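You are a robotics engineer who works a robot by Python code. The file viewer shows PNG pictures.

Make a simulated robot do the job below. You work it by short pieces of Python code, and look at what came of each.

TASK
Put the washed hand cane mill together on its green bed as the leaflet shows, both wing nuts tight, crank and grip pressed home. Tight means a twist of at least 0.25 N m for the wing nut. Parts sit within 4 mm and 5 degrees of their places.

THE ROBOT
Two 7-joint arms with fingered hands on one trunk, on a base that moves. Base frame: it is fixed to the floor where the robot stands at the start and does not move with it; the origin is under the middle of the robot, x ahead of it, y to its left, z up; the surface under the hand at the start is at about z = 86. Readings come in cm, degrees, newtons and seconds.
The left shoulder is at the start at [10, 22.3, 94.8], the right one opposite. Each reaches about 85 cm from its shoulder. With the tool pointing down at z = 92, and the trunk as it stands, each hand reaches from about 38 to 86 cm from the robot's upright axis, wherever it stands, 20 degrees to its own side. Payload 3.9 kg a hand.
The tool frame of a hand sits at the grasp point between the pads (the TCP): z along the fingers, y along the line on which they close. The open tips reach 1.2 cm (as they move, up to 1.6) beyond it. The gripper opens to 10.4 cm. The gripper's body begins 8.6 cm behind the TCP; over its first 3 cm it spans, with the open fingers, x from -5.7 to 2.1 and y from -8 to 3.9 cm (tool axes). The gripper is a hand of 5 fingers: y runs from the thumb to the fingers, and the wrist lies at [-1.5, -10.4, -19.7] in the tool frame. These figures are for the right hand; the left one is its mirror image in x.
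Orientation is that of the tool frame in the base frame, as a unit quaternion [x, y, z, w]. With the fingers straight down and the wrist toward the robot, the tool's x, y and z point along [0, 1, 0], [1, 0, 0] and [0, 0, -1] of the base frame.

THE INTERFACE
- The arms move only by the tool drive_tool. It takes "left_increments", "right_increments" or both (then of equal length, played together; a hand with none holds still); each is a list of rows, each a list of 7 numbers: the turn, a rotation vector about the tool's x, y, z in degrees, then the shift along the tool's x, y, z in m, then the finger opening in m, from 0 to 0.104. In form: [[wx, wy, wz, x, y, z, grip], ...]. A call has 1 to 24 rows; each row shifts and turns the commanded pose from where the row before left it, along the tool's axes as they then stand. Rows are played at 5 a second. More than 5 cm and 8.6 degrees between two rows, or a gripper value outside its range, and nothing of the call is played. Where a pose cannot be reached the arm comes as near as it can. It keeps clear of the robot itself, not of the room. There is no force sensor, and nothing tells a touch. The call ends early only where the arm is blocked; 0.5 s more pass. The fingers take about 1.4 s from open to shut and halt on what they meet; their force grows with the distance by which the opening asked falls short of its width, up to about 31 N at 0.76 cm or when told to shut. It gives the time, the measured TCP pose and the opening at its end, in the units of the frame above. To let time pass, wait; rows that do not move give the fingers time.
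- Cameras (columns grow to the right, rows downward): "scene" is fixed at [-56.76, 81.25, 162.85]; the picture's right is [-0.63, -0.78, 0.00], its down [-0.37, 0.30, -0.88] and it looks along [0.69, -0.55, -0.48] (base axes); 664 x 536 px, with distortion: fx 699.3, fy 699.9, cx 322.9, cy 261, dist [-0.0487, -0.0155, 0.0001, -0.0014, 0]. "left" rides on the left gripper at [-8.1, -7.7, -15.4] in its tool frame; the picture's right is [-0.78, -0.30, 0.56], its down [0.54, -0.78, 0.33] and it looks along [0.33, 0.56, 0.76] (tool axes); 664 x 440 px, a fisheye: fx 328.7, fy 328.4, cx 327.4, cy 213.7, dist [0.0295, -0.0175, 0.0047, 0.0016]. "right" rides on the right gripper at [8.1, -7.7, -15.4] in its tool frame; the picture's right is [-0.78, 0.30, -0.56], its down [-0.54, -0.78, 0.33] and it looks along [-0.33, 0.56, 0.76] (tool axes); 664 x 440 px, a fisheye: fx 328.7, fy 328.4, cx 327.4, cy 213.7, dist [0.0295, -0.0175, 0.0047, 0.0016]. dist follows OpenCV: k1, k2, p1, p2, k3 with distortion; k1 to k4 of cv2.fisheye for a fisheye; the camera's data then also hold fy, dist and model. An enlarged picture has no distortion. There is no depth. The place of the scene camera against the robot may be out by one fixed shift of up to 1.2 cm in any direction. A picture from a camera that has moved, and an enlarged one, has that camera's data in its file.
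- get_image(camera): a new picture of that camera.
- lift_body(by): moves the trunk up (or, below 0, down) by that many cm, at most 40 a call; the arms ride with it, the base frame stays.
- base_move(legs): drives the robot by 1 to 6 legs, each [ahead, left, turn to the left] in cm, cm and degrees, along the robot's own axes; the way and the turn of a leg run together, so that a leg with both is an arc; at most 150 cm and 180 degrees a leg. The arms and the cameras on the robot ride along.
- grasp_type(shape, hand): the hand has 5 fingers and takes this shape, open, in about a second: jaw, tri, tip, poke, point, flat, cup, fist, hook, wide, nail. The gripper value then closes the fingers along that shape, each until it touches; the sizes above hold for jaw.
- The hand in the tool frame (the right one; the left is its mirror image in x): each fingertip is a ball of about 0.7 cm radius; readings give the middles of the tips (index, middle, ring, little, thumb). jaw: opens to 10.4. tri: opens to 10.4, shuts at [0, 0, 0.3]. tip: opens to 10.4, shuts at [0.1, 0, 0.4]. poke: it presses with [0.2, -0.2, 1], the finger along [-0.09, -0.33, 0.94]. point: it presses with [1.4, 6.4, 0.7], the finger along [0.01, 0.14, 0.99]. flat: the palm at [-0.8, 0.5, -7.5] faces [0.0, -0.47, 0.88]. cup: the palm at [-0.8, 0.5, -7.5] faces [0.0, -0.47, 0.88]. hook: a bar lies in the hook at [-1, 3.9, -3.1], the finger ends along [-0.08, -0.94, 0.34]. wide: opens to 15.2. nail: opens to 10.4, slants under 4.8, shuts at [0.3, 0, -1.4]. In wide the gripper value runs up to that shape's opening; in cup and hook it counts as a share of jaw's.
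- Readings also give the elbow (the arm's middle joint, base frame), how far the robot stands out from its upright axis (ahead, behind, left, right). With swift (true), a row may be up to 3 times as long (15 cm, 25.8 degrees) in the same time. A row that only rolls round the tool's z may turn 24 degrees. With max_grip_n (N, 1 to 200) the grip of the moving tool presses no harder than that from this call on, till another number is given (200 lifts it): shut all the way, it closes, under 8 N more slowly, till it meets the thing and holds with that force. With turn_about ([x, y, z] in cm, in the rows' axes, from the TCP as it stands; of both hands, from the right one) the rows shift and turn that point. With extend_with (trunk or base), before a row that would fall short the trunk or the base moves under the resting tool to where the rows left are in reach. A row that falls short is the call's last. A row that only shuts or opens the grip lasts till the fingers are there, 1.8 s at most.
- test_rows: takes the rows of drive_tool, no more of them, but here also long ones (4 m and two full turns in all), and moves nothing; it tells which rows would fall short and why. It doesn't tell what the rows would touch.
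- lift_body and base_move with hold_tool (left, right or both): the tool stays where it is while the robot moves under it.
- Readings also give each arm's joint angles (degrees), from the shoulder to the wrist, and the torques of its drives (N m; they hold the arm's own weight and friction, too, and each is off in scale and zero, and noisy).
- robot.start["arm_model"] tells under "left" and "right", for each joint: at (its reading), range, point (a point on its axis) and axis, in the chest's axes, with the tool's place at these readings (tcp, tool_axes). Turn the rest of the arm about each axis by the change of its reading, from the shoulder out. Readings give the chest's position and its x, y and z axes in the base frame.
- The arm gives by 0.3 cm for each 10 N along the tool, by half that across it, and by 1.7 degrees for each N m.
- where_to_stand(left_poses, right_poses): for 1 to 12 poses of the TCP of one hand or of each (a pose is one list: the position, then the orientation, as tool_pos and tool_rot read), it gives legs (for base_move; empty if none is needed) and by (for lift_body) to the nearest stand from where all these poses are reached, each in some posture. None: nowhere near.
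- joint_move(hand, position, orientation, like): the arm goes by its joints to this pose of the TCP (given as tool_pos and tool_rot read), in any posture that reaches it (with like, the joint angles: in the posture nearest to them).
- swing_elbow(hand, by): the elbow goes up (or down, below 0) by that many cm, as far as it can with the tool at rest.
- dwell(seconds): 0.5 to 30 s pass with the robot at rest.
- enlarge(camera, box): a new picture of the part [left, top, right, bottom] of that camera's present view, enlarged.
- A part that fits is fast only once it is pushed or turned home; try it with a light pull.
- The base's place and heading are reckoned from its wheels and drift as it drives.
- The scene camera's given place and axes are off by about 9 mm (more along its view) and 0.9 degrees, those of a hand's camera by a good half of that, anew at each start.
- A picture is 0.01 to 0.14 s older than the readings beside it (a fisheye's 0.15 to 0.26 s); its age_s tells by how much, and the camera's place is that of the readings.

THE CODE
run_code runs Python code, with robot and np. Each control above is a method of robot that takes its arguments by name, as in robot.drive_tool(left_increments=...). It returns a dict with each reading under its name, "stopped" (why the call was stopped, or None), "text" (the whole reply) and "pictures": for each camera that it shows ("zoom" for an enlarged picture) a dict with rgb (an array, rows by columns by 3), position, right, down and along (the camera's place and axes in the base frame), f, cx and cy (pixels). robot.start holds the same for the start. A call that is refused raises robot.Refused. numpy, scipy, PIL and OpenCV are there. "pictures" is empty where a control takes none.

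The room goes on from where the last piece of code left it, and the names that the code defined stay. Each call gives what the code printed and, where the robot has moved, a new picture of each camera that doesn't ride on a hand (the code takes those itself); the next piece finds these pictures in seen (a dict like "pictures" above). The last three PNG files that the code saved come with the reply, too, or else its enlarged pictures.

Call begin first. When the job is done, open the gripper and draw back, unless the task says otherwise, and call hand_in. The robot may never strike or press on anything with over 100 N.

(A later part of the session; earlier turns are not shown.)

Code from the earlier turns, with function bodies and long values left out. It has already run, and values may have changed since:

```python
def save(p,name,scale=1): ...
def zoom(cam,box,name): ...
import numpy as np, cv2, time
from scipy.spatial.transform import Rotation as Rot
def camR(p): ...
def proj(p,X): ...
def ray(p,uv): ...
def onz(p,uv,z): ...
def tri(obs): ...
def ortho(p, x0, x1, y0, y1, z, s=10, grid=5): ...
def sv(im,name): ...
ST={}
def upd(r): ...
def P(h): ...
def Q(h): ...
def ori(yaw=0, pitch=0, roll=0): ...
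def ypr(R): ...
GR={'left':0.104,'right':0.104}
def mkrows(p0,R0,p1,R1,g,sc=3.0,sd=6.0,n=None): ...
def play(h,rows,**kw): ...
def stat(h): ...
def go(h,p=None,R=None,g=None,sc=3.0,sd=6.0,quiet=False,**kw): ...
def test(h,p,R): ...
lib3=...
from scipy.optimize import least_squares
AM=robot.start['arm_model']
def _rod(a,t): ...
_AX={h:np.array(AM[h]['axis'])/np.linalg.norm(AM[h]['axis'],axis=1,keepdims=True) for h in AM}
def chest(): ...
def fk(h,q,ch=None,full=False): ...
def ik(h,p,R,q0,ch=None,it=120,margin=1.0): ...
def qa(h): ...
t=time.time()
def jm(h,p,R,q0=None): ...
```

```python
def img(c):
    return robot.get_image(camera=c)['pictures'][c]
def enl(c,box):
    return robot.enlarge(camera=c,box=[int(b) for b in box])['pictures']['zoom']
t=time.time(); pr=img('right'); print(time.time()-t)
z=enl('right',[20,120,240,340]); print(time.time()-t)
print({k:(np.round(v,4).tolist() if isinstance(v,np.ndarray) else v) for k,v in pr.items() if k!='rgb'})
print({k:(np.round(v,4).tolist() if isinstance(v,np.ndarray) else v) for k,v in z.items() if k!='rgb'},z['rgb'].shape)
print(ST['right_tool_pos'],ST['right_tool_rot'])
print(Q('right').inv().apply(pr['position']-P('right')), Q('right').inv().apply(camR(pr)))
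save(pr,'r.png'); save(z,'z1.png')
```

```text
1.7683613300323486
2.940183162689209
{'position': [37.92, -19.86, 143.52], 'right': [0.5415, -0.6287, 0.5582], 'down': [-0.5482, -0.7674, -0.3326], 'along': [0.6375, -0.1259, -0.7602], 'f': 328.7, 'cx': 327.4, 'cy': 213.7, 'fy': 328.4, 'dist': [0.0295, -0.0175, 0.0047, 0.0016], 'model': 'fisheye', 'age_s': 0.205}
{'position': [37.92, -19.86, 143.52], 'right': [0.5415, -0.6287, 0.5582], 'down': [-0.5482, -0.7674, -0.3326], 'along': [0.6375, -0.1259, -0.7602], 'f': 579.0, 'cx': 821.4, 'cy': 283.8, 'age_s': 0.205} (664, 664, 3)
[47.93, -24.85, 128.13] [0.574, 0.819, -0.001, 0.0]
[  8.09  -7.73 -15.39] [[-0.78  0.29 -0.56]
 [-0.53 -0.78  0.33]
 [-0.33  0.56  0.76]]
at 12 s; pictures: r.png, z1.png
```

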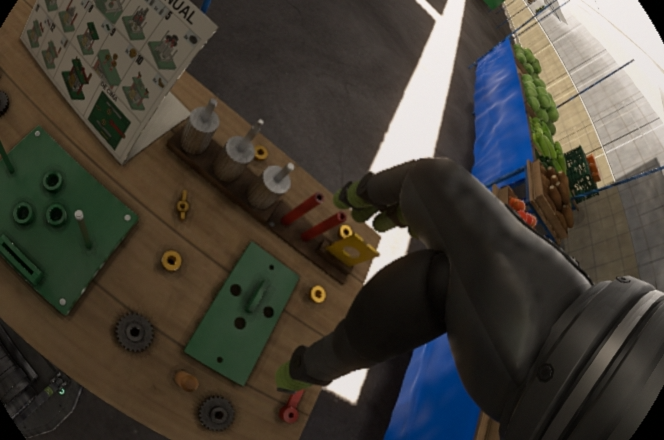

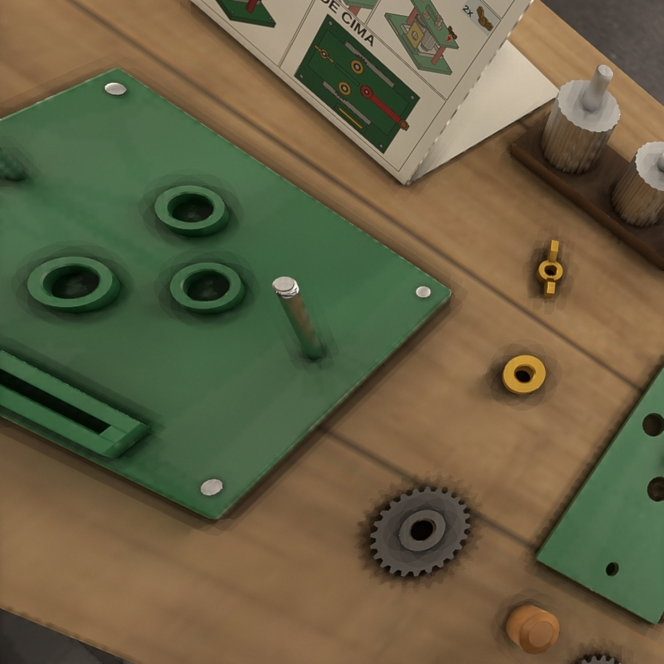

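```python
import pickle
def boxfor(p,X,rad):
    X=np.asarray(X,float); d=X-p['position']; d/=np.linalg.norm(d)
    a=np.cross(d,[0.3,0.2,1]); a/=np.linalg.norm(a); b=np.cross(d,a)
    t=np.linspace(0,2*np.pi,16); uv=proj(p,X+rad*(np.outer(np.cos(t),a)+np.outer(np.sin(t),b)))
    H,W=p['rgb'].shape[:2]
    l,tp=np.maximum(uv.min(0),0); r,bt=np.minimum(uv.max(0),[W,H])
    if r-l<20 or bt-tp<20: return None
    return [l,tp,r,bt]
def look(c,X,rad,p=None):
    if p is None: p=img(c)
    b=boxfor(p,X,rad)
    if b is None: return None
    try: return enl(c,b)
    except robot.Refused as e: print('refused',e); return None
TG={'leafL':([58,35,98],13),'leafR':([61,15,98],13),'bedL':([38,13,88],11),'bedR':([42,-4,88],11)}
CAL=[]
def calshot(h):
    p=img(h); d={'h':h,'P':P(h),'Q':Q(h),'full':p,'z':{}}
    for k,(X,rad) in TG.items():
        z=look(h,X,rad,p)
        if z is not None: d['z'][k]=z
    CAL.append(d); return d
calshot('right')
for p,R_ in [([48,-15,116],ori(50)),([42,0,116],ori(60)),([42,5,116],ori(20)),([45,8,117],ori(-20)),([42,10,120],ori(-50)),([42,0,118],ori(90)),([48,-5,118],ori(45,25)),([42,-5,116],ori(40,0,22)),([42,5,116],ori(40,-10,-22))]:
    print(test('right',p,R_).split('\n')[0])
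    go('right',p,R_); calshot('right')
def mosaic(ims,name,cols=3,w=440):
    ims=[cv2.resize(np.asarray(i).astype(np.uint8),(w,int(i.shape[0]*w/i.shape[1])),interpolation=cv2.INTER_AREA) for i in ims]
    hh=max(i.shape[0] for i in ims); rows=(len(ims)+cols-1)//cols
    M=np.zeros((rows*hh,cols*w,3),np.uint8)
    for k,i in enumerate(ims): M[(k//cols)*hh:(k//cols)*hh+i.shape[0],(k%cols)*w:(k%cols+1)*w]=i
    sv(M,name)
mosaic([d['full']['rgb'] for d in CAL],'m.png',4,330)
```

```text
every row is in reach
right t=14.0 p [ 48.29 -14.91 116.09] ypr [49.76  0.18  0.19] g 10.37 q [107  48 -76  97 102 -76   4] elb [ 25. -45. 124.]
   err [0.29 0.09 0.09] 0.35
every row is in reach
right t=16.5 p [ 42.12   0.07 115.84] ypr [60.34 -0.3  -0.2 ] g 10.37 q [108  31 -76 103  99 -73  17] elb [ 30. -37. 126.]
every row is in reach
right t=19.1 p [ 41.49   4.71 115.95] ypr [20.11  0.07 -0.09] g 10.37 q [119  18 -85 106  84 -83  71] elb [ 30. -30. 132.]
   err [-0.51 -0.29 -0.05] 0.16
every row is in reach
right t=21.1 p [ 44.94   7.88 117.06] ypr [-20.11   0.03  -0.16] g 10.37 q [ 125    0  -92   84   86 -100  101] elb [ 30. -20. 135.]
every row is in reach
right t=22.7 p [ 42.11   9.93 119.8 ] ypr [-50.01  -0.28   0.23] g 10.37 q [ 131  -14  -96   66  100 -114  121] elb [ 26. -12. 137.]
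every row is in reach
right t=27.8 p [ 41.99   0.12 117.98] ypr [90.34  0.11 -0.23] g 10.37 q [104  26 -68  90 114 -81 -20] elb [ 32. -35. 124.]
every row is in reach
right t=30.2 p [ 47.91  -5.13 118.28] ypr [44.52 25.02  0.09] g 10.37 q [102  48 -73 115  77 -53  32] elb [ 26. -46. 121.]
   err [-0.09 -0.13  0.28] 0.45
every row is in reach
right t=31.8 p [ 41.92  -4.88 115.98] ypr [40.16 -0.25 21.88] g 10.37 q [102  43 -72 106 104 -69  34] elb [ 27. -43. 123.]
every row is in reach
right t=33.9 p [ 41.95   5.01 116.09] ypr [ 39.8  -10.07 -21.8 ] g 10.37 q [122   9 -87  96  87 -89  40] elb [ 31. -25. 133.]
at 34 s; pictures: scene, m.png
```

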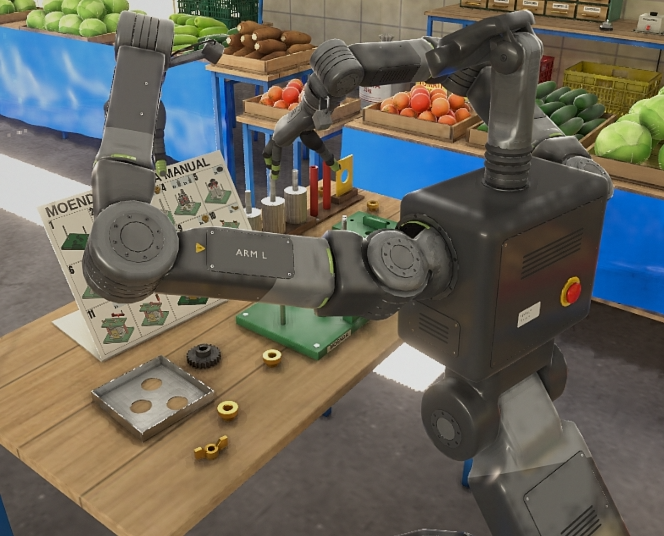

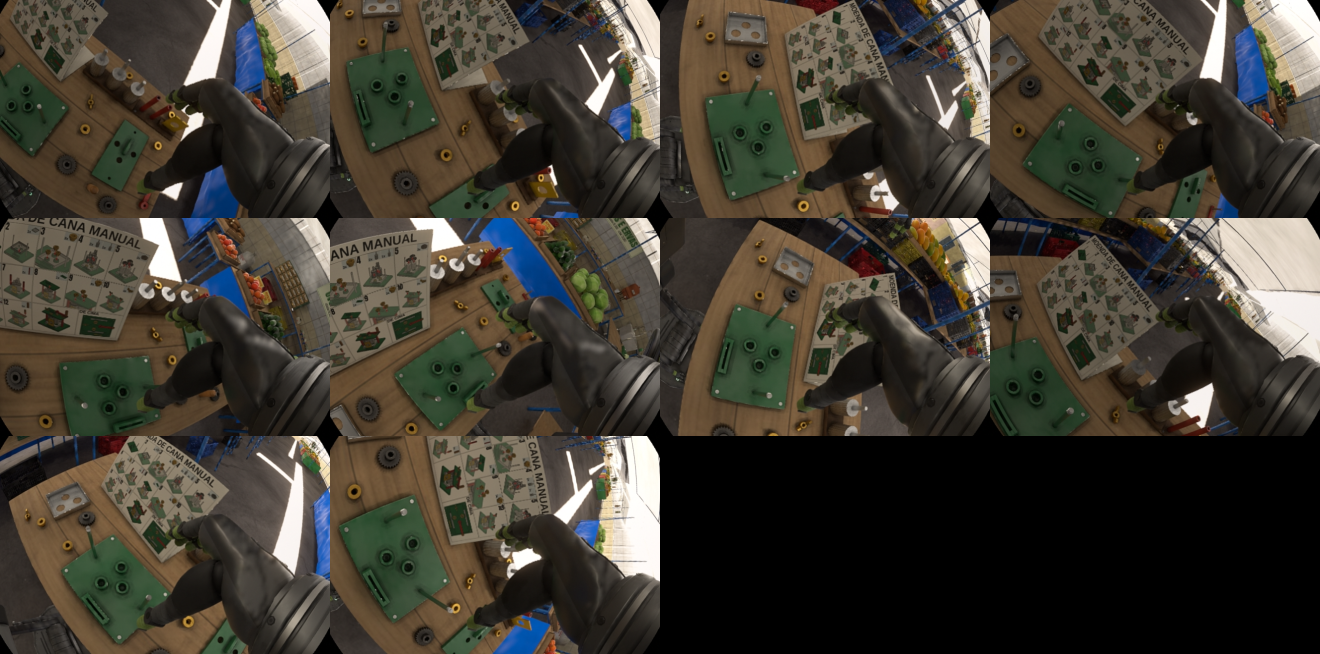

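```python
go('right',[45,-32,122],ori(30)); calshot('right')
for p,R_ in [([42,30,120],ori(-10)),([40,32,116],ori(-50)),([42,15,116],ori(-60)),([42,8,116],ori(-25)),([42,8,117],ori(15)),([42,5,120],ori(45)),([42,15,118],ori(-85)),([45,18,118],ori(-30,20)),([42,15,117],ori(-20,0,22)),([42,12,116],ori(-20,-10,-22))]:
    s=test('left',p,R_).split('\n')[0]
    if 'every row' not in s: print(s); continue
    go('left',p,R_); calshot('left')
mosaic([d['full']['rgb'] for d in CAL[10:]],'m.png',4,330)
pickle.dump(CAL,open('cal.pk','wb'))
```

```text
right t=37.8 p [ 45.34 -32.1  122.24] ypr [30.15 -0.2  -0.11] g 10.37 q [117  65 -76  94 102 -89   4] elb [ 16. -51. 124.]
   err [ 0.34 -0.1   0.24] 0.28
left t=39.3 p [ 41.85  30.07 119.94] ypr [-10.07  -0.07  -0.09] g 10.38 q [127  69 -87 111  94 -88  34] elb [ 13.  52. 125.]
left t=41.7 p [ 40.27  31.85 116.03] ypr [-49.76   0.23   0.28] g 10.38 q [120  76 -87 105 115 -81 -16] elb [ 11.  53. 122.]
   err [ 0.27 -0.15  0.03] 0.43
left t=43.9 p [ 42.09  15.   115.91] ypr [-59.98  -0.33   0.09] g 10.35 q [117  54 -86 107 114 -71  -3] elb [ 21.  48. 126.]
left t=45.7 p [ 41.74   8.15 115.91] ypr [-25.16   0.19  -0.12] g 10.35 q [126  42 -94 116  92 -72  54] elb [ 23.  43. 132.]
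   err [-0.26  0.15 -0.09] 0.28
left t=47.6 p [ 41.99   7.92 117.23] ypr [15.27  0.07 -0.09] g 10.35 q [ 134   29 -100  112   91  -91   95] elb [ 24.  36. 137.]
left t=49.3 p [ 42.04   5.05 120.11] ypr [44.61  0.06  0.15] g 10.35 q [ 141   13 -106   96  105 -102  117] elb [ 24.  28. 142.]
left t=54.2 p [ 41.98  15.06 117.73] ypr [-84.96   0.33  -0.36] g 10.35 q [113  50 -82  96 128 -81 -32] elb [ 23.  46. 126.]
   err [-0.02  0.06 -0.27] 0.49
left t=56.7 p [ 44.84  17.98 117.9 ] ypr [-29.65  20.19   0.12] g 10.35 q [118  67 -88 124  83 -56  36] elb [ 15.  52. 124.]
left t=58.4 p [ 42.2   14.98 116.98] ypr [-20.26   0.01  22.2 ] g 10.35 q [130  41 -95 121  82 -89  51] elb [ 23.  42. 133.]
left t=60.4 p [ 41.84  11.95 115.98] ypr [-20.15 -10.3  -22.09] g 10.35 q [116  52 -87 108 108 -72  49] elb [ 22.  47. 126.]
at 60 s; pictures: scene, m.png
```

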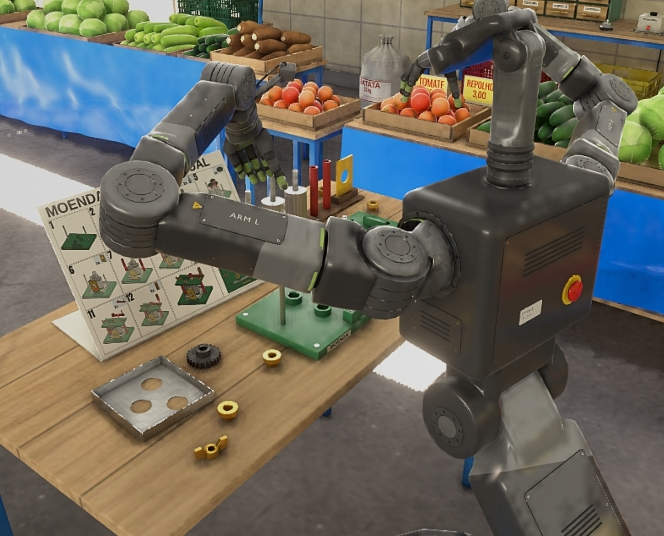

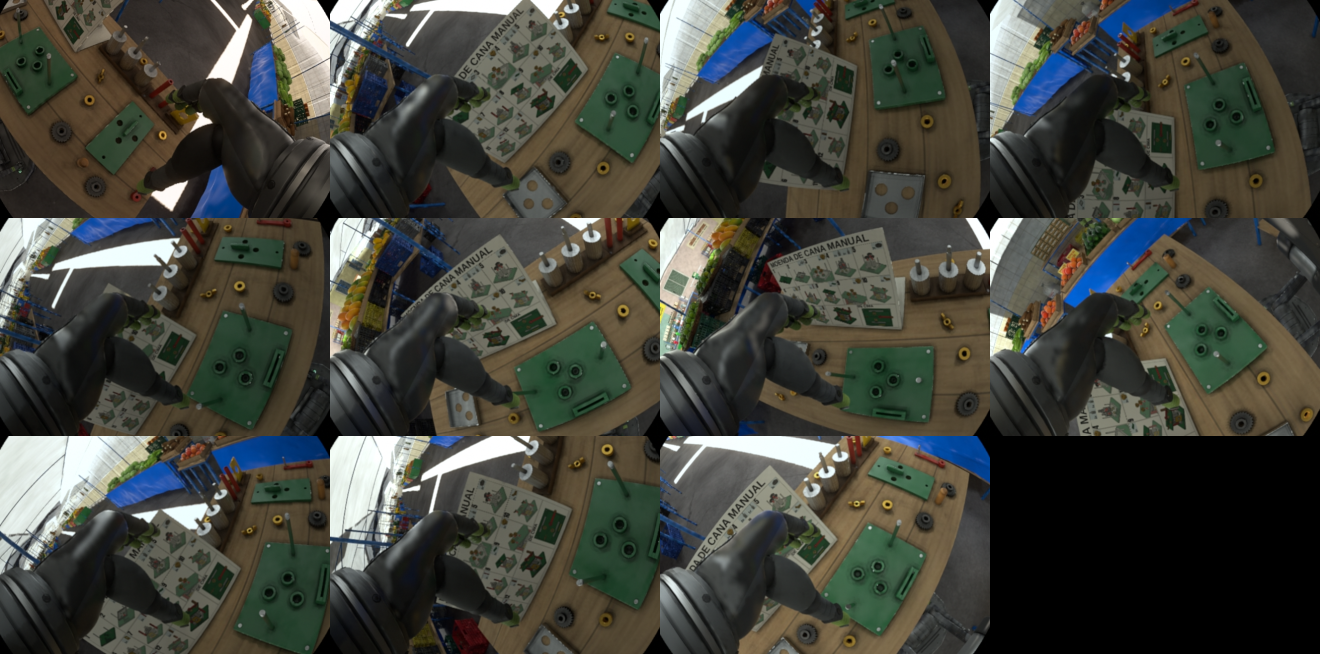

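```python
sift=cv2.SIFT_create(); bf=cv2.BFMatcher()
def gray(p): return cv2.cvtColor(p['rgb'].astype(np.uint8),cv2.COLOR_RGB2GRAY)
def nrm(g): return cv2.createCLAHE(2.0,(4,4)).apply(g)
pts=[]
for (i,j) in [(3,4),(3,9),(4,5),(3,8)]:
  for k in ('leafR','leafL'):
    if k not in CAL[i]['z'] or k not in CAL[j]['z']: continue
    a=CAL[i]['z'][k]; b=CAL[j]['z'][k]
    k1,d1=sift.detectAndCompute(nrm(gray(a)),None); k2,d2=sift.detectAndCompute(nrm(gray(b)),None)
    for m,n in bf.knnMatch(d1,d2,k=2):
        if m.distance<.7*n.distance:
            X,e=tri([(a,np.array(k1[m.queryIdx].pt)+.0),(b,np.array(k2[m.trainIdx].pt))])
            if max(e)<.4 and 45<X[0]<85 and 87<X[2]<120 and 0<X[1]<55: pts.append(X)
pts=np.array(pts); print(len(pts))
m=np.ones(len(pts),bool)
for it in range(8):
    c=pts[m].mean(0); n=np.linalg.svd(pts[m]-c)[2][2]; d=(pts-c)@n; m=abs(d)<max(1.0,1.5*d[m].std())
if n[0]>0:n=-n
print(c,n,d[m].std(),m.sum())
eu=np.cross([0,0,1],n); eu/=np.linalg.norm(eu); ev=np.cross(n,eu)
if eu[1]>0: eu=-eu
if ev[2]>0: ev=-ev
LP=(c,eu,ev,n)
def rect(p,c,eu,ev,u0,u1,v0,v1,s):
    U,V=np.meshgrid(u0+np.arange(int((u1-u0)*s))/s,v0+np.arange(int((v1-v0)*s))/s)
    uv=proj(p,c+U[...,None]*eu+V[...,None]*ev).astype(np.float32)
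    return cv2.remap(p['rgb'].astype(np.uint8),uv[...,0],uv[...,1],cv2.INTER_CUBIC)
ims=[]
for i in (3,4,16):
    ims.append(np.maximum(*[rect(CAL[i]['z'][k],c,eu,ev,-30,25,-20,20,20) for k in ('leafL','leafR')]))
for i in (2,9,14):
    ims.append(np.maximum(*[ortho(CAL[i]['z'][k],20,60,-20,35,88,s=20) for k in ('bedL','bedR')]))
mosaic(ims,'m.png',3,500)
```

```text
3042
[ 61.68  19.98 100.23] [-0.87 -0.11  0.49] 0.24397519983575716 1886
at 60 s; pictures: m.png
```

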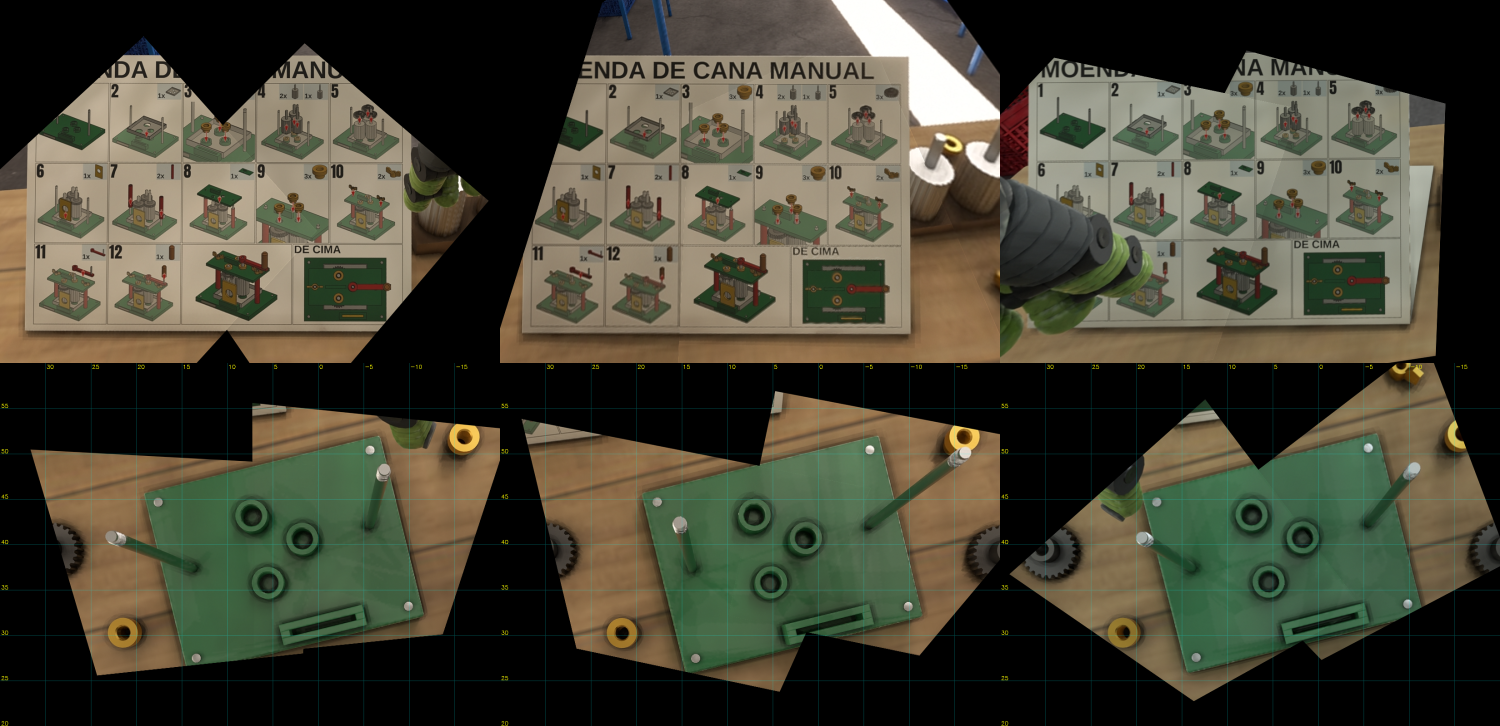

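```python
S=30
def lrect(p): return cv2.cvtColor(rect(p,LP[0],LP[1],LP[2],-30,25,-20,20,S),cv2.COLOR_RGB2GRAY)
def lpt(px): return LP[0]+(-30+px[0]/S)*LP[1]+(-20+px[1]/S)*LP[2]
a,b=[lrect(CAL[4]['z'][k]) for k in ('leafL','leafR')]
ref=np.where(cv2.erode((b>0).astype(np.uint8),np.ones((9,9)))>0,b,a)
mask=np.zeros_like(ref); mask[int(8*S):int(35*S),int(9*S):int(43*S)]=255
cs=cv2.goodFeaturesToTrack(cv2.GaussianBlur(ref,(0,0),2),50,.02,90,mask=mask,blockSize=25)[:,0].astype(int)
def subpix(M):
    y,x=np.unravel_index(M.argmax(),M.shape)
    if not(0<y<M.shape[0]-1 and 0<x<M.shape[1]-1): return None,0
    dx=(M[y,x-1]-M[y,x+1])/(2*(M[y,x-1]-2*M[y,x]+M[y,x+1])); dy=(M[y-1,x]-M[y+1,x])/(2*(M[y-1,x]-2*M[y,x]+M[y+1,x]))
    return np.array([x+dx,y+dy]),M[y,x]
OBS=[] # view, point id, ray in camera frame
PT0={}
refb=cv2.GaussianBlur(ref,(0,0),1.2)
for vi,d in enumerate(CAL):
    got=set()
    for k in ('leafR','leafL'):
        if k not in d['z']: continue
        p=d['z'][k]; g=lrect(p)
        for pi,(x,y) in enumerate(cs):
            if pi in got: continue
            T=refb[y-35:y+36,x-35:x+36]; W=g[y-85:y+86,x-85:x+86]
            M=cv2.matchTemplate(W,T,cv2.TM_CCOEFF_NORMED); o,sc=subpix(M)
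            if sc>.9:
                X=lpt(np.array([x,y])+o-50); r=X-p['position']; r/=np.linalg.norm(r)
                OBS.append((vi,pi,camR(p)@r)); got.add(pi); PT0[pi]=lpt([x,y])
SCR=np.array([[44.6,17.7,88],[50.4,-5.7,88],[27.5,13.5,88],[33.2,-9.9,88]])
def blob(p,X,rad=1.3,s=60):
    im=ortho(p,X[0]-rad,X[0]+rad,X[1]-rad,X[1]+rad,X[2],s=s,grid=0).astype(float)
    v=im[...,0]
    if (im.sum(2)==0).mean()>0.3: return None
    bg=np.median(v); hi=np.percentile(v,96)
    if hi-bg<30: return None
    n,lab,st,ce=cv2.connectedComponentsWithStats((v>bg+.45*(hi-bg)).astype(np.uint8))
    best=None
    for i in range(1,n):
        a=st[i,4]/s/s; w,h=st[i,2]/s,st[i,3]/s
        if .5<a<.95 and .8<w<1.2 and .8<h<1.2 and st[i,0]>0 and st[i,1]>0 and st[i,0]+st[i,2]<v.shape[1] and st[i,1]+st[i,3]<v.shape[0]:
            best=np.array([X[0]+rad-(ce[i,1]+.5)/s,X[1]+rad-(ce[i,0]+.5)/s,X[2]])
    return best
for vi,d in enumerate(CAL):
    for si,X in enumerate(SCR):
        for p in [d['z'][k] for k in ('bedL','bedR') if k in d['z']]:
            B=blob(p,X)
            if B is not None:
                r=B-p['position']; r/=np.linalg.norm(r); OBS.append((vi,100+si,camR(p)@r)); PT0[100+si]=X; break
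print([(sum(1 for o in OBS if o[0]==v and o[1]<100),sum(1 for o in OBS if o[0]==v and o[1]>=100)) for v in range(len(CAL))])
ids=sorted(PT0); idx={k:i for i,k in enumerate(ids)}; nv=len(CAL)
ov=np.array([o[0] for o in OBS]); op=np.array([idx[o[1]] for o in OBS]); orr=np.array([o[2] for o in OBS])
C0=np.array([d['full']['position'] for d in CAL]); R0=np.array([camR(d['full']) for d in CAL]); hs=np.array([0 if d['h']=='left' else 1 for d in CAL])
TP=np.array([d['P'] for d in CAL])
wt=np.where(np.array([o[1] for o in OBS])>=100,1/0.0004,1/0.0008)
def poses(x):
    he=x[:12].reshape(2,6); dv=x[12:12+6*nv].reshape(nv,6)
    Rc=Rot.from_rotvec(he[hs,3:]).as_matrix()@R0
    C=C0+np.einsum('nji,nj->ni',R0,he[hs,:3])
    Rw=Rot.from_rotvec(dv[:,3:]).as_matrix()
    C=TP+np.einsum('nij,nj->ni',Rw,C-TP)+dv[:,:3]; Rc=Rc@Rw.transpose(0,2,1)
    return C,Rc,he,dv
def res(x):
    C,Rc,he,dv=poses(x); X=x[12+6*nv:].reshape(-1,3)
    v=np.einsum('nij,nj->ni',Rc[ov],X[op]-C[ov]); v/=np.linalg.norm(v,axis=1,keepdims=True)
    return np.r_[((v-orr)*wt[:,None]).ravel(),(dv[:,:3]/.06).ravel(),(dv[:,3:]/np.radians(.12)).ravel(),(he[:,:3]/.5).ravel(),(he[:,3:]/np.radians(.6)).ravel()]
x0=np.r_[np.zeros(12+6*nv),np.array([PT0[k] for k in ids]).ravel()]
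sol=least_squares(res,x0,loss='soft_l1',f_scale=2,x_scale='jac',max_nfev=60)
C,Rc,he,dv=poses(sol.x); XX=sol.x[12+6*nv:].reshape(-1,3)
print('he',he[:,:3],np.degrees(he[:,3:])); print(np.c_[dv[:,:3],np.degrees(dv[:,3:])])
rr=np.linalg.norm(res(sol.x)[:3*len(OBS)].reshape(-1,3),axis=1)/wt; print('ang resid mrad',np.percentile(rr*1e3,[50,90,99]))
print(XX[-4:]); cov=np.linalg.inv(sol.jac.T@sol.jac); print(np.sqrt(np.diag(cov))[:12])
```

```text
[(50, 3), (43, 4), (35, 4), (43, 4), (50, 4), (37, 4), (18, 4), (45, 2), (42, 4), (37, 4), (25, 4), (37, 3), (26, 4), (24, 4), (18, 4), (24, 4), (39, 3), (23, 4), (35, 4), (32, 4), (5, 0)]
he [[-0.07  0.09 -0.23]
 [ 0.11 -0.19 -0.13]] [[ 0.08  0.29 -0.12]
 [-0.44 -0.02  0.35]]
[[ 0.04  0.01 -0.05  0.05  0.04  0.07]
 [-0.06 -0.09  0.12 -0.01  0.08  0.1 ]
 [ 0.01  0.05 -0.08 -0.04 -0.    0.02]
 [-0.    0.01 -0.11 -0.1   0.03  0.07]
 [-0.01  0.01 -0.05 -0.04 -0.01  0.07]
 [-0.04  0.04  0.1  -0.02 -0.   -0.04]
 [-0.    0.06  0.15  0.1  -0.04 -1.78]
 [ 0.05 -0.05  0.02  0.11  0.04  0.01]
 [-0.   -0.05  0.19  0.13 -0.05 -0.08]
 [ 0.03 -0.01 -0.08 -0.08  0.02 -0.02]
 [-0.    0.04 -0.09 -0.07  0.03  0.04]
 [-0.03 -0.04 -0.15  0.01  0.07  0.03]
 [-0.03  0.08 -0.03  0.06  0.08  0.04]
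 [-0.05 -0.01  0.05  0.02  0.02  0.06]
 [ 0.01 -0.08 -0.01 -0.01  0.11  0.01]
 [-0.03  0.07 -0.03 -0.21  0.06 -0.26]
 [-0.1  -0.04  0.02 -0.01  0.02  0.09]
 [-0.01  0.01 -0.02  0.06 -0.01  0.28]
 [ 0.09 -0.2  -0.05  0.1  -0.37 -0.27]
 [ 0.03 -0.01  0.05 -0.4  -0.03 -0.15]
 [ 0.19  0.29  0.33  3.45 -1.69  0.1 ]]
ang resid mrad [0.12 0.26 0.58]
[[44.62 18.01 88.21]
 [50.57 -5.26 88.22]
 [27.48 13.64 88.18]
 [33.41 -9.63 88.22]]
[0.07 0.05 0.07 0.   0.   0.   0.06 0.05 0.07 0.   0.   0.  ]
at 60 s; pictures: none, as the robot has not moved
```

```python
for vi in (5,6,18,19,20):
    d=CAL[vi]; print(vi,d['P'],d['full']['position'],d['full']['along'],[ (np.round(z['position']-d['full']['position'],2).tolist()) for z in d['z'].values()])
p=img('left'); print(p['position'],p['along'])
r=upd(robot.dwell(seconds=0.5)); stat('left')
p2=img('left'); print(p2['position'],p2['along'])
ims=[ortho(q,20,60,-20,35,88.2,s=20) for q in (CAL[20]['full'],p,p2)]
ims+=[ortho(CAL[6]['full'],20,60,-20,35,88.2,s=20)]
mosaic(ims,'m.png',2,600)
```

```text
5 [ 42.11   9.93 119.8 ] [ 43.3   21.05 135.28] [ 0.1  -0.64 -0.76] [[0.0, 0.0, 0.0], [0.0, 0.0, 0.0], [0.0, 0.0, 0.0], [0.0, 0.0, 0.0]]
6 [ 41.99   0.12 117.98] [ 33.88  -7.68 133.33] [ 0.33  0.56 -0.76] [[0.0, 0.0, 0.0], [0.0, 0.0, 0.0], [0.0, 0.0, 0.0], [0.0, 0.0, 0.0]]
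18 [ 44.84  17.98 117.9 ] [ 29.81  17.19 129.87] [ 0.85 -0.1  -0.52] [[0.0, 0.0, 0.0], [0.0, 0.0, 0.0], [0.0, 0.0, 0.0], [0.0, 0.0, 0.0]]
19 [ 42.2   14.98 116.98] [ 30.12   5.05 128.21] [ 0.73  0.37 -0.58] [[0.0, 0.0, 0.0], [0.0, 0.0, 0.0], [0.0, 0.0, 0.0], [0.0, 0.0, 0.0]]
20 [ 41.84  11.95 115.98] [ 37.11  11.73 134.46] [ 0.38 -0.12 -0.92] [[0.0, 0.0, 0.0], [0.0, 0.0, 0.0], [0.0, 0.0, 0.0], [0.0, 0.0, 0.0]]
[ 37.11  11.73 134.46] [ 0.38 -0.12 -0.92]
left t=60.9 p [ 41.87  11.95 116.01] ypr [-20.13 -10.24 -22.  ] g 10.35 q [116  52 -87 108 108 -72  49] elb [ 22.  47. 126.]
[ 37.13  11.71 134.46] [ 0.38 -0.11 -0.92]
at 61 s; pictures: scene, m.png
```

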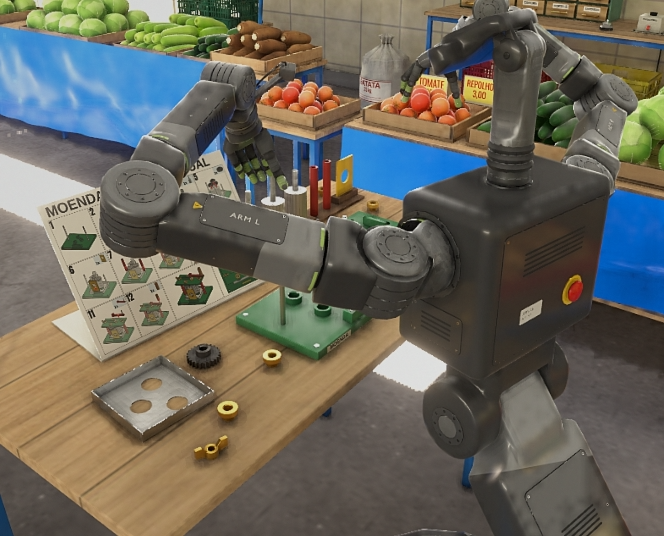

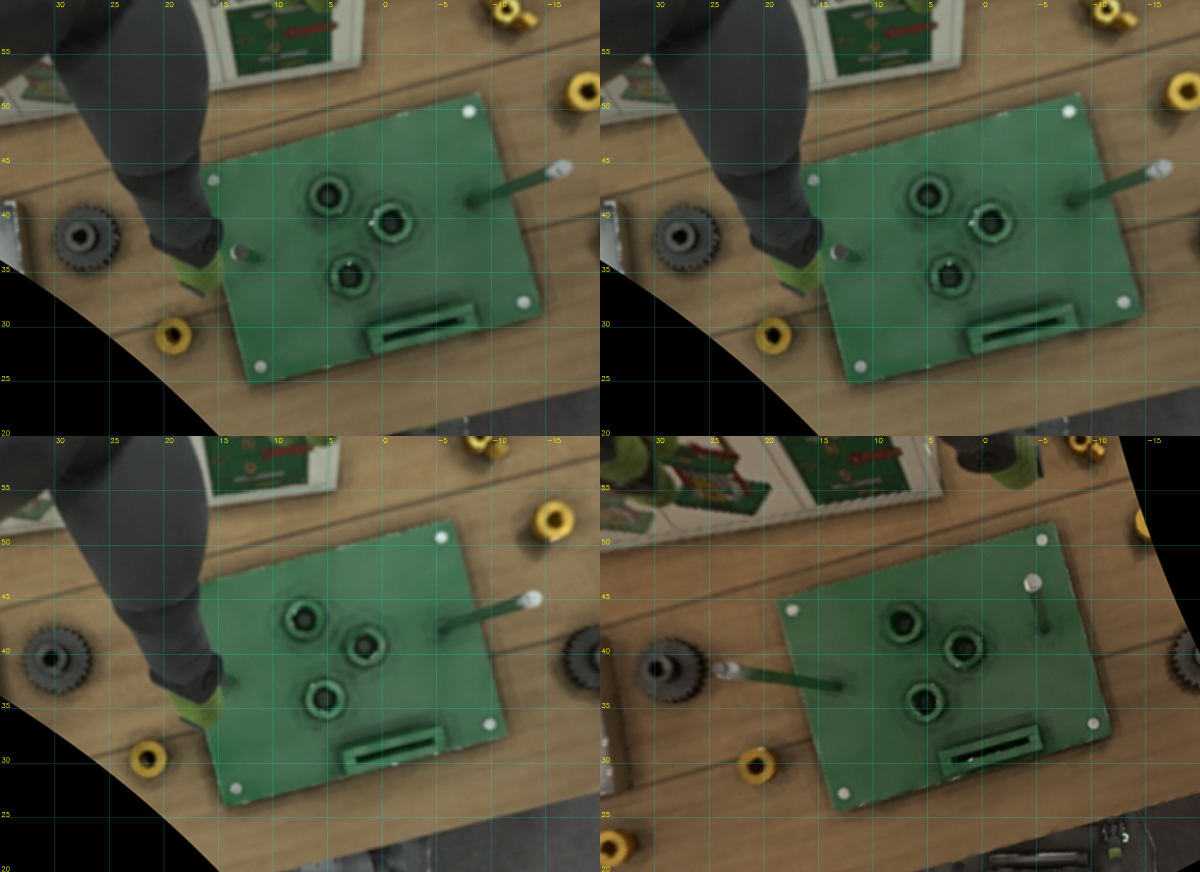

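```python
lib4='''
CMD={}
def jm(h,p,R,q0=None):
    if q0 is None: q0=[80,40,-60,70,90,-80,20]
    q,e,m,el=ik(h,p,R,q0)
    r=upd(robot.joint_move(hand=h,position=[float(a) for a in p],orientation=[float(a) for a in R.as_quat()],like=[float(a) for a in q])); CMD[h]=(np.array(p,float),R); stat(h); return r
def dw(s=0.5): return upd(robot.dwell(seconds=s))
def err(h):
    return P(h)-CMD[h][0], (Q(h)*CMD[h][1].inv()).as_rotvec(degrees=True)
def stat(h):
    e,a=err(h)
    print(h[0].upper(),'t%.0f'%ST['time_s'],P(h),'ypr',np.round(ypr(Q(h)),1),'g',ST[h+'_grip_width'],'e',e,np.round(a,1),'q',np.round(ST[h+'_joint angles']).astype(int))
def go(h,p=None,R=None,g=None,sc=3.0,sd=6.0,quiet=False,n=None,wait=0,**kw):
    p0,R0=CMD[h]
    if p is None: p=p0
    if R is None: R=R0
    if g is not None: GR[h]=g
    r=play(h,mkrows(p0,R0,p,R,GR[h],sc,sd,n),**kw); CMD[h]=(np.array(p,float),R)
    if r.get('stopped'): print(r['text'][:600]); CMD[h]=(P(h),Q(h))
    if wait: dw(wait)
    if not quiet: stat(h)
    return r
'''
open('lib4.py','w').write(lib4); exec(lib4)
CAL=[]
jm('left',[42,12,117],ori(-20,-10,-22),qa('left')); dw(); calshot('left')
for p,R_ in [([42,15,117],ori(-20,0,22)),([45,18,118],ori(-30,20)),([42,15,118],ori(-85)),([42,15,116],ori(-60)),([42,8,116],ori(-25)),([42,8,117],ori(15)),([42,5,120],ori(45)),([42,5,112],ori(30,0,-25)),([42,30,120],ori(-10,0,25)),([40,32,116],ori(-50))]:
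    s=test('left',p,R_).split('\n')[0]
    if 'every row' not in s: print(s); continue
    go('left',p,R_,wait=.6); calshot('left')
go('left',[40,38,122],ori(-20))
jm('right',[45,-30,122],ori(30),qa('right')); dw(); calshot('right')
for p,R_ in [([48,-15,116],ori(50)),([42,0,116],ori(60)),([42,5,116],ori(20)),([45,8,117],ori(-20)),([42,10,120],ori(-50)),([42,0,118],ori(90)),([48,-5,118],ori(45,25)),([42,-5,116],ori(40,0,22)),([42,5,116],ori(40,-10,-22)),([45,0,113],ori(0,0,-25))]:
    s=test('right',p,R_).split('\n')[0]
    if 'every row' not in s: print(s); continue
    go('right',p,R_,wait=.6); calshot('right')
pickle.dump(CAL,open('cal.pk','wb'))
```

```text
L t62 [ 41.96  11.93 117.01] ypr [-20.1 -10.2 -22. ] g 10.35 e [-0.04 -0.07  0.01] [ 0.1  0.2 -0.1] q [105  50 -71 107 102 -81  51]
L t65 [ 42.1   14.91 117.09] ypr [-20.   -0.1  22. ] g 10.35 e [ 0.1  -0.09  0.09] [0.  0.1 0. ] q [117  41 -81 120  77 -99  49]
L t68 [ 45.08  18.12 117.94] ypr [-29.9  20.    0.1] g 10.35 e [ 0.08  0.12 -0.06] [ 0.1 -0.1  0.1] q [102  66 -69 124  80 -63  34]
L t71 [ 42.03  15.09 117.95] ypr [-84.7  -0.1  -0.1] g 10.35 e [ 0.03  0.09 -0.05] [0.1 0.1 0.3] q [105  48 -69  95 122 -87 -28]
L t73 [ 42.05  15.12 115.96] ypr [-59.9  -0.1  -0.1] g 10.35 e [ 0.05  0.12 -0.04] [0.1 0.1 0.1] q [107  53 -72 107 109 -78   0]
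L t75 [ 42.14   7.87 116.24] ypr [-25.   -0.3   0. ] g 10.35 e [ 0.14 -0.13  0.24] [ 0.1  0.2 -0. ] q [116  41 -81 115  88 -81  53]
L t78 [ 42.02   8.   117.06] ypr [15.   0.   0.2] g 10.35 e [0.02 0.   0.06] [ 0.2  0.  -0. ] q [ 123   29  -88  112   85 -101   95]
L t80 [ 42.08   4.89 120.02] ypr [44.8 -0.2 -0.1] g 10.35 e [ 0.08 -0.11  0.02] [-0.2  0.1 -0.2] q [ 142   12 -107   96  106 -101  117]
L t83 [ 41.96   4.94 111.96] ypr [ 29.8  -0.2 -24.8] g 10.35 e [-0.04 -0.06 -0.04] [ 0.1  0.3 -0.2] q [ 136   31 -110  127   78  -75  136]
L t87 [ 41.95  29.9  119.63] ypr [-10.    0.2  24.9] g 10.35 e [-0.05 -0.1  -0.37] [-0.2 -0.2 -0. ] q [ 148   58 -114  120   84  -88   37]
L t90 [ 40.02  32.04 115.79] ypr [-49.9   0.3  -0.1] g 10.35 e [ 0.02  0.04 -0.21] [-0.3 -0.1  0.1] q [ 136   76 -107  105  119  -77  -18]
L t91 [ 40.01  38.04 121.83] ypr [-20.2   0.2  -0.1] g 10.35 e [ 0.01  0.04 -0.17] [-0.2 -0.1 -0.2] q [ 149   76 -109  102  106  -86    8]
R t92 [ 44.93 -30.11 121.94] ypr [30.2  0.3 -0.1] g 10.37 e [-0.07 -0.11 -0.06] [ 0.1 -0.3  0.2] q [114  64 -73  98 101 -88   8]
R t96 [ 48.18 -14.97 115.94] ypr [49.8  0.1 -0.2] g 10.37 e [ 0.18  0.03 -0.06] [-0.1 -0.2 -0.2] q [107  48 -75  98 101 -76   4]
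R t98 [ 42.24  -0.11 116.12] ypr [59.9 -0.1 -0.1] g 10.37 e [ 0.24 -0.11  0.12] [-0.1 -0.1 -0.1] q [108  31 -76 103  99 -72  17]
R t100 [ 42.03   4.99 115.81] ypr [19.8 -0.2  0. ] g 10.37 e [ 0.03 -0.01 -0.19] [-0.   0.2 -0.2] q [119  17 -86 104  84 -82  70]
R t103 [ 45.05   8.04 116.96] ypr [-20.   -0.1  -0.1] g 10.37 e [ 0.05  0.04 -0.04] [-0.1  0.1 -0. ] q [ 124   -1  -92   84   86 -100  100]
R t105 [ 41.95  10.12 119.98] ypr [-50.   -0.   -0.1] g 10.37 e [-0.05  0.12 -0.02] [-0.   0.1 -0. ] q [ 132  -14  -95   66  100 -114  121]
R t111 [ 41.98   0.01 117.96] ypr [89.9 -0.1 -0. ] g 10.37 e [-0.02  0.01 -0.04] [-0.1  0.  -0.1] q [104  26 -68  90 114 -81 -19]
R t114 [ 47.95  -4.81 118.13] ypr [45.2 25.   0. ] g 10.37 e [-0.05  0.19  0.13] [0.  0.1 0.2] q [103  47 -74 115  78 -53  32]
R t116 [ 42.06  -4.97 116.15] ypr [40.2  0.1 21.9] g 10.37 e [0.06 0.03 0.15] [ 0.  -0.2  0.2] q [103  43 -72 106 105 -70  34]
R t120 [ 41.96   4.97 116.11] ypr [ 40.  -10.  -22.3] g 10.37 e [-0.04 -0.03  0.11] [-0.2 -0.1  0. ] q [124   8 -88  96  88 -88  39]
R t123 [ 44.98  -0.01 113.1 ] ypr [  0.1  -0.  -25. ] g 10.37 e [-0.02 -0.01  0.1 ] [0.  0.  0.1] q [ 124    5  -99   94   82 -101   75]
at 123 s; pictures: scene, 354_zoom.png, 355_zoom.png, 356_zoom.png
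```

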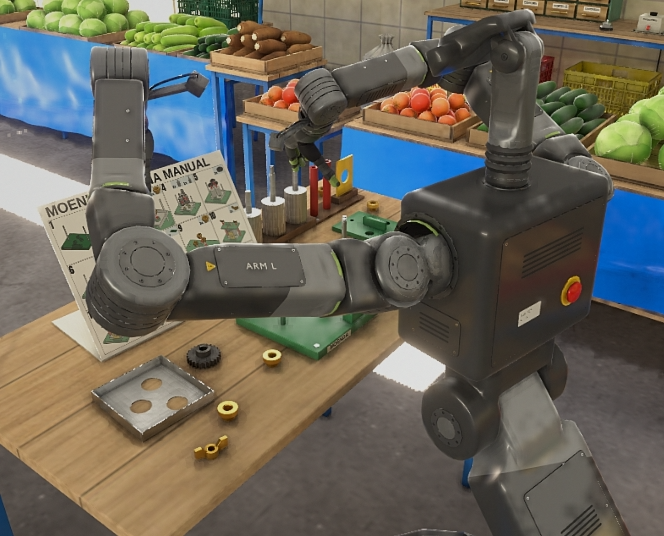

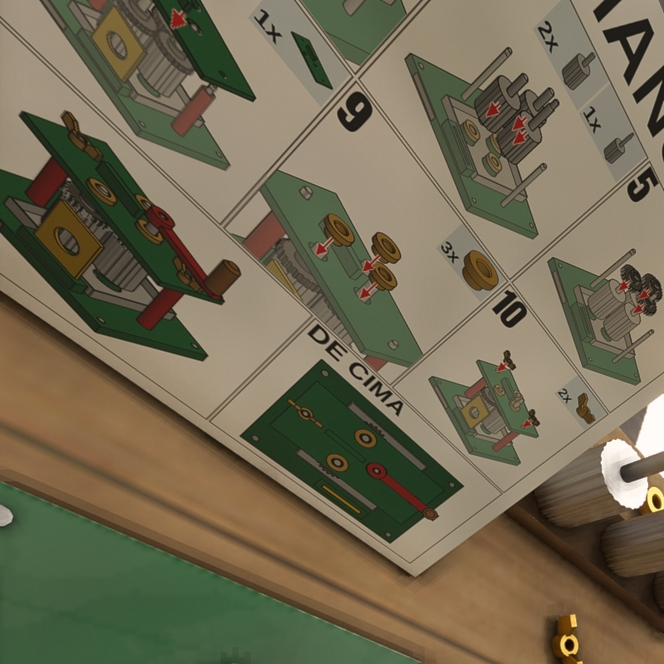

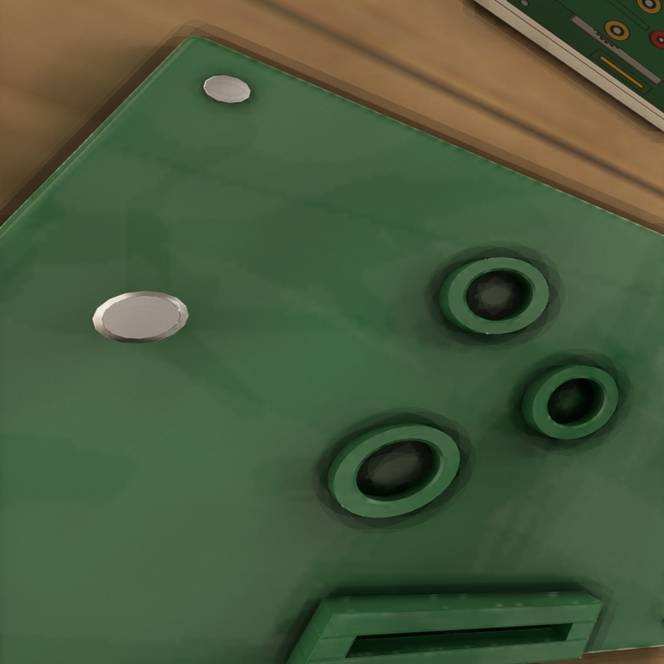

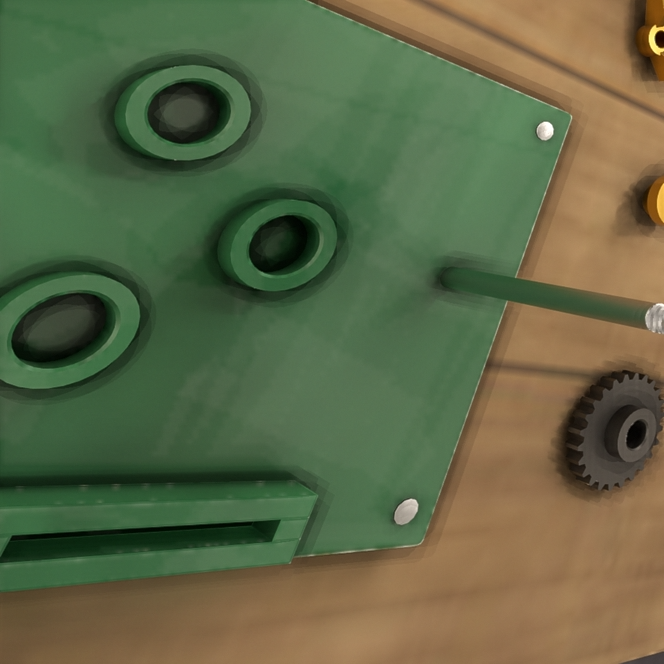

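```python
OBS=[]
for vi,d in enumerate(CAL):
    got=set()
    for k in ('leafR','leafL'):
        if k not in d['z']: continue
        p=d['z'][k]; g=lrect(p)
        for pi,(x,y) in enumerate(cs):
            if pi in got: continue
            T=refb[y-35:y+36,x-35:x+36]; W=g[y-85:y+86,x-85:x+86]
            M=cv2.matchTemplate(W,T,cv2.TM_CCOEFF_NORMED); o,sc=subpix(M)
            if sc>.9:
                X=lpt(np.array([x,y])+o-50); r=X-p['position']; r/=np.linalg.norm(r)
                OBS.append((vi,pi,camR(p)@r)); got.add(pi)
    for si,X in enumerate(XX[-4:]):
        for p in [d['z'][k] for k in ('bedL','bedR') if k in d['z']]:
            B=blob(p,X)
            if B is not None:
                r=B-p['position']; r/=np.linalg.norm(r); OBS.append((vi,100+si,camR(p)@r)); break
print([(sum(1 for o in OBS if o[0]==v and o[1]<100),sum(1 for o in OBS if o[0]==v and o[1]>=100)) for v in range(len(CAL))])
nv=len(CAL)
ov=np.array([o[0] for o in OBS]); op=np.array([idx[o[1]] for o in OBS]); orr=np.array([o[2] for o in OBS])
C0=np.array([d['full']['position'] for d in CAL]); R0=np.array([camR(d['full']) for d in CAL]); hs=np.array([0 if d['h']=='left' else 1 for d in CAL])
TP=np.array([d['P'] for d in CAL])
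wt=np.where(np.array([o[1] for o in OBS])>=100,1/0.0003,1/0.0003)
x0=np.r_[np.zeros(12+6*nv),XX.ravel()]
sol=least_squares(res,x0,loss='soft_l1',f_scale=2,x_scale='jac',max_nfev=60)
C,Rc,he,dv=poses(sol.x); XX=sol.x[12+6*nv:].reshape(-1,3)
print('he',he[:,:3],np.degrees(he[:,3:])); print(np.c_[dv[:,:3],np.degrees(dv[:,3:])]); print(np.c_[dv[:,:3],np.degrees(dv[:,3:])].std(0))
rr=np.linalg.norm(res(sol.x)[:3*len(OBS)].reshape(-1,3),axis=1)/wt; print('ang resid mrad',np.percentile(rr*1e3,[50,90,99]))
print(XX[-4:]); cov=np.linalg.inv(sol.jac.T@sol.jac); print(np.sqrt(np.diag(cov))[:12])
s=XX[-4:]; print([np.linalg.norm(s[i]-s[j]) for i,j in ((0,1),(2,3),(0,2),(1,3))])
```

```text
[(8, 3), (31, 4), (35, 4), (23, 4), (23, 4), (18, 4), (24, 4), (39, 3), (24, 3), (42, 2), (25, 4), (36, 4), (41, 4), (36, 4), (43, 4), (50, 4), (37, 4), (15, 4), (44, 2), (42, 4), (37, 4), (31, 3)]
he [[-0.11  0.15 -0.1 ]
 [ 0.08 -0.19 -0.01]] [[ 0.02  0.18 -0.32]
 [-0.28 -0.02  0.16]]
[[ 0.01  0.08  0.06  0.08  0.07  0.03]
 [ 0.    0.01 -0.12 -0.04 -0.04 -0.06]
 [ 0.01  0.03 -0.01  0.01 -0.03  0.01]
 [-0.01  0.01  0.02  0.02 -0.02  0.05]
 [-0.03 -0.02 -0.04 -0.07  0.03  0.07]
 [-0.02 -0.03 -0.06 -0.05  0.   -0.05]
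 [ 0.    0.   -0.01  0.02 -0.   -0.01]
 [-0.04  0.04  0.05  0.03  0.09 -0.08]
 [ 0.04  0.08  0.02 -0.01 -0.   -0.04]
 [-0.06 -0.01 -0.03 -0.04  0.02 -0.02]
 [-0.   -0.04  0.04  0.01  0.01  0.04]
 [-0.02 -0.   -0.04 -0.   -0.04  0.07]
 [-0.01  0.05  0.01  0.03 -0.07 -0.03]
 [ 0.04 -0.04  0.02 -0.01 -0.04  0.03]
 [ 0.12  0.09 -0.07 -0.03 -0.01  0.04]
 [ 0.03 -0.07 -0.03  0.02  0.03 -0.01]
 [ 0.02  0.04  0.07  0.02 -0.04 -0.07]
 [-0.08 -0.13  0.    0.02  0.04  0.03]
 [ 0.05 -0.06  0.02  0.02  0.02 -0.04]
 [-0.01  0.03  0.02 -0.02  0.02  0.07]
 [-0.03 -0.05  0.05 -0.09  0.06 -0.06]
 [ 0.   -0.03 -0.    0.04 -0.07 -0.  ]]
[0.04 0.05 0.05 0.04 0.04 0.05]
ang resid mrad [0.09 0.19 0.36]
[[44.69 18.04 88.17]
 [50.53 -5.22 88.16]
 [27.55 13.75 88.16]
 [33.37 -9.51 88.17]]
code16:31: RuntimeWarning: invalid value encountered in sqrt
  print(XX[-4:]); cov=np.linalg.inv(sol.jac.T@sol.jac); print(np.sqrt(np.diag(cov))[:12])
[0.04 0.04 0.05 0.   0.   0.   0.05 0.04 0.05 0.   0.   0.  ]
[np.float64(23.98435886052647), np.float64(23.9849110089879), np.float64(17.66599610691338), np.float64(17.68498980006431)]
at 123 s; pictures: none, as the robot has not moved
```

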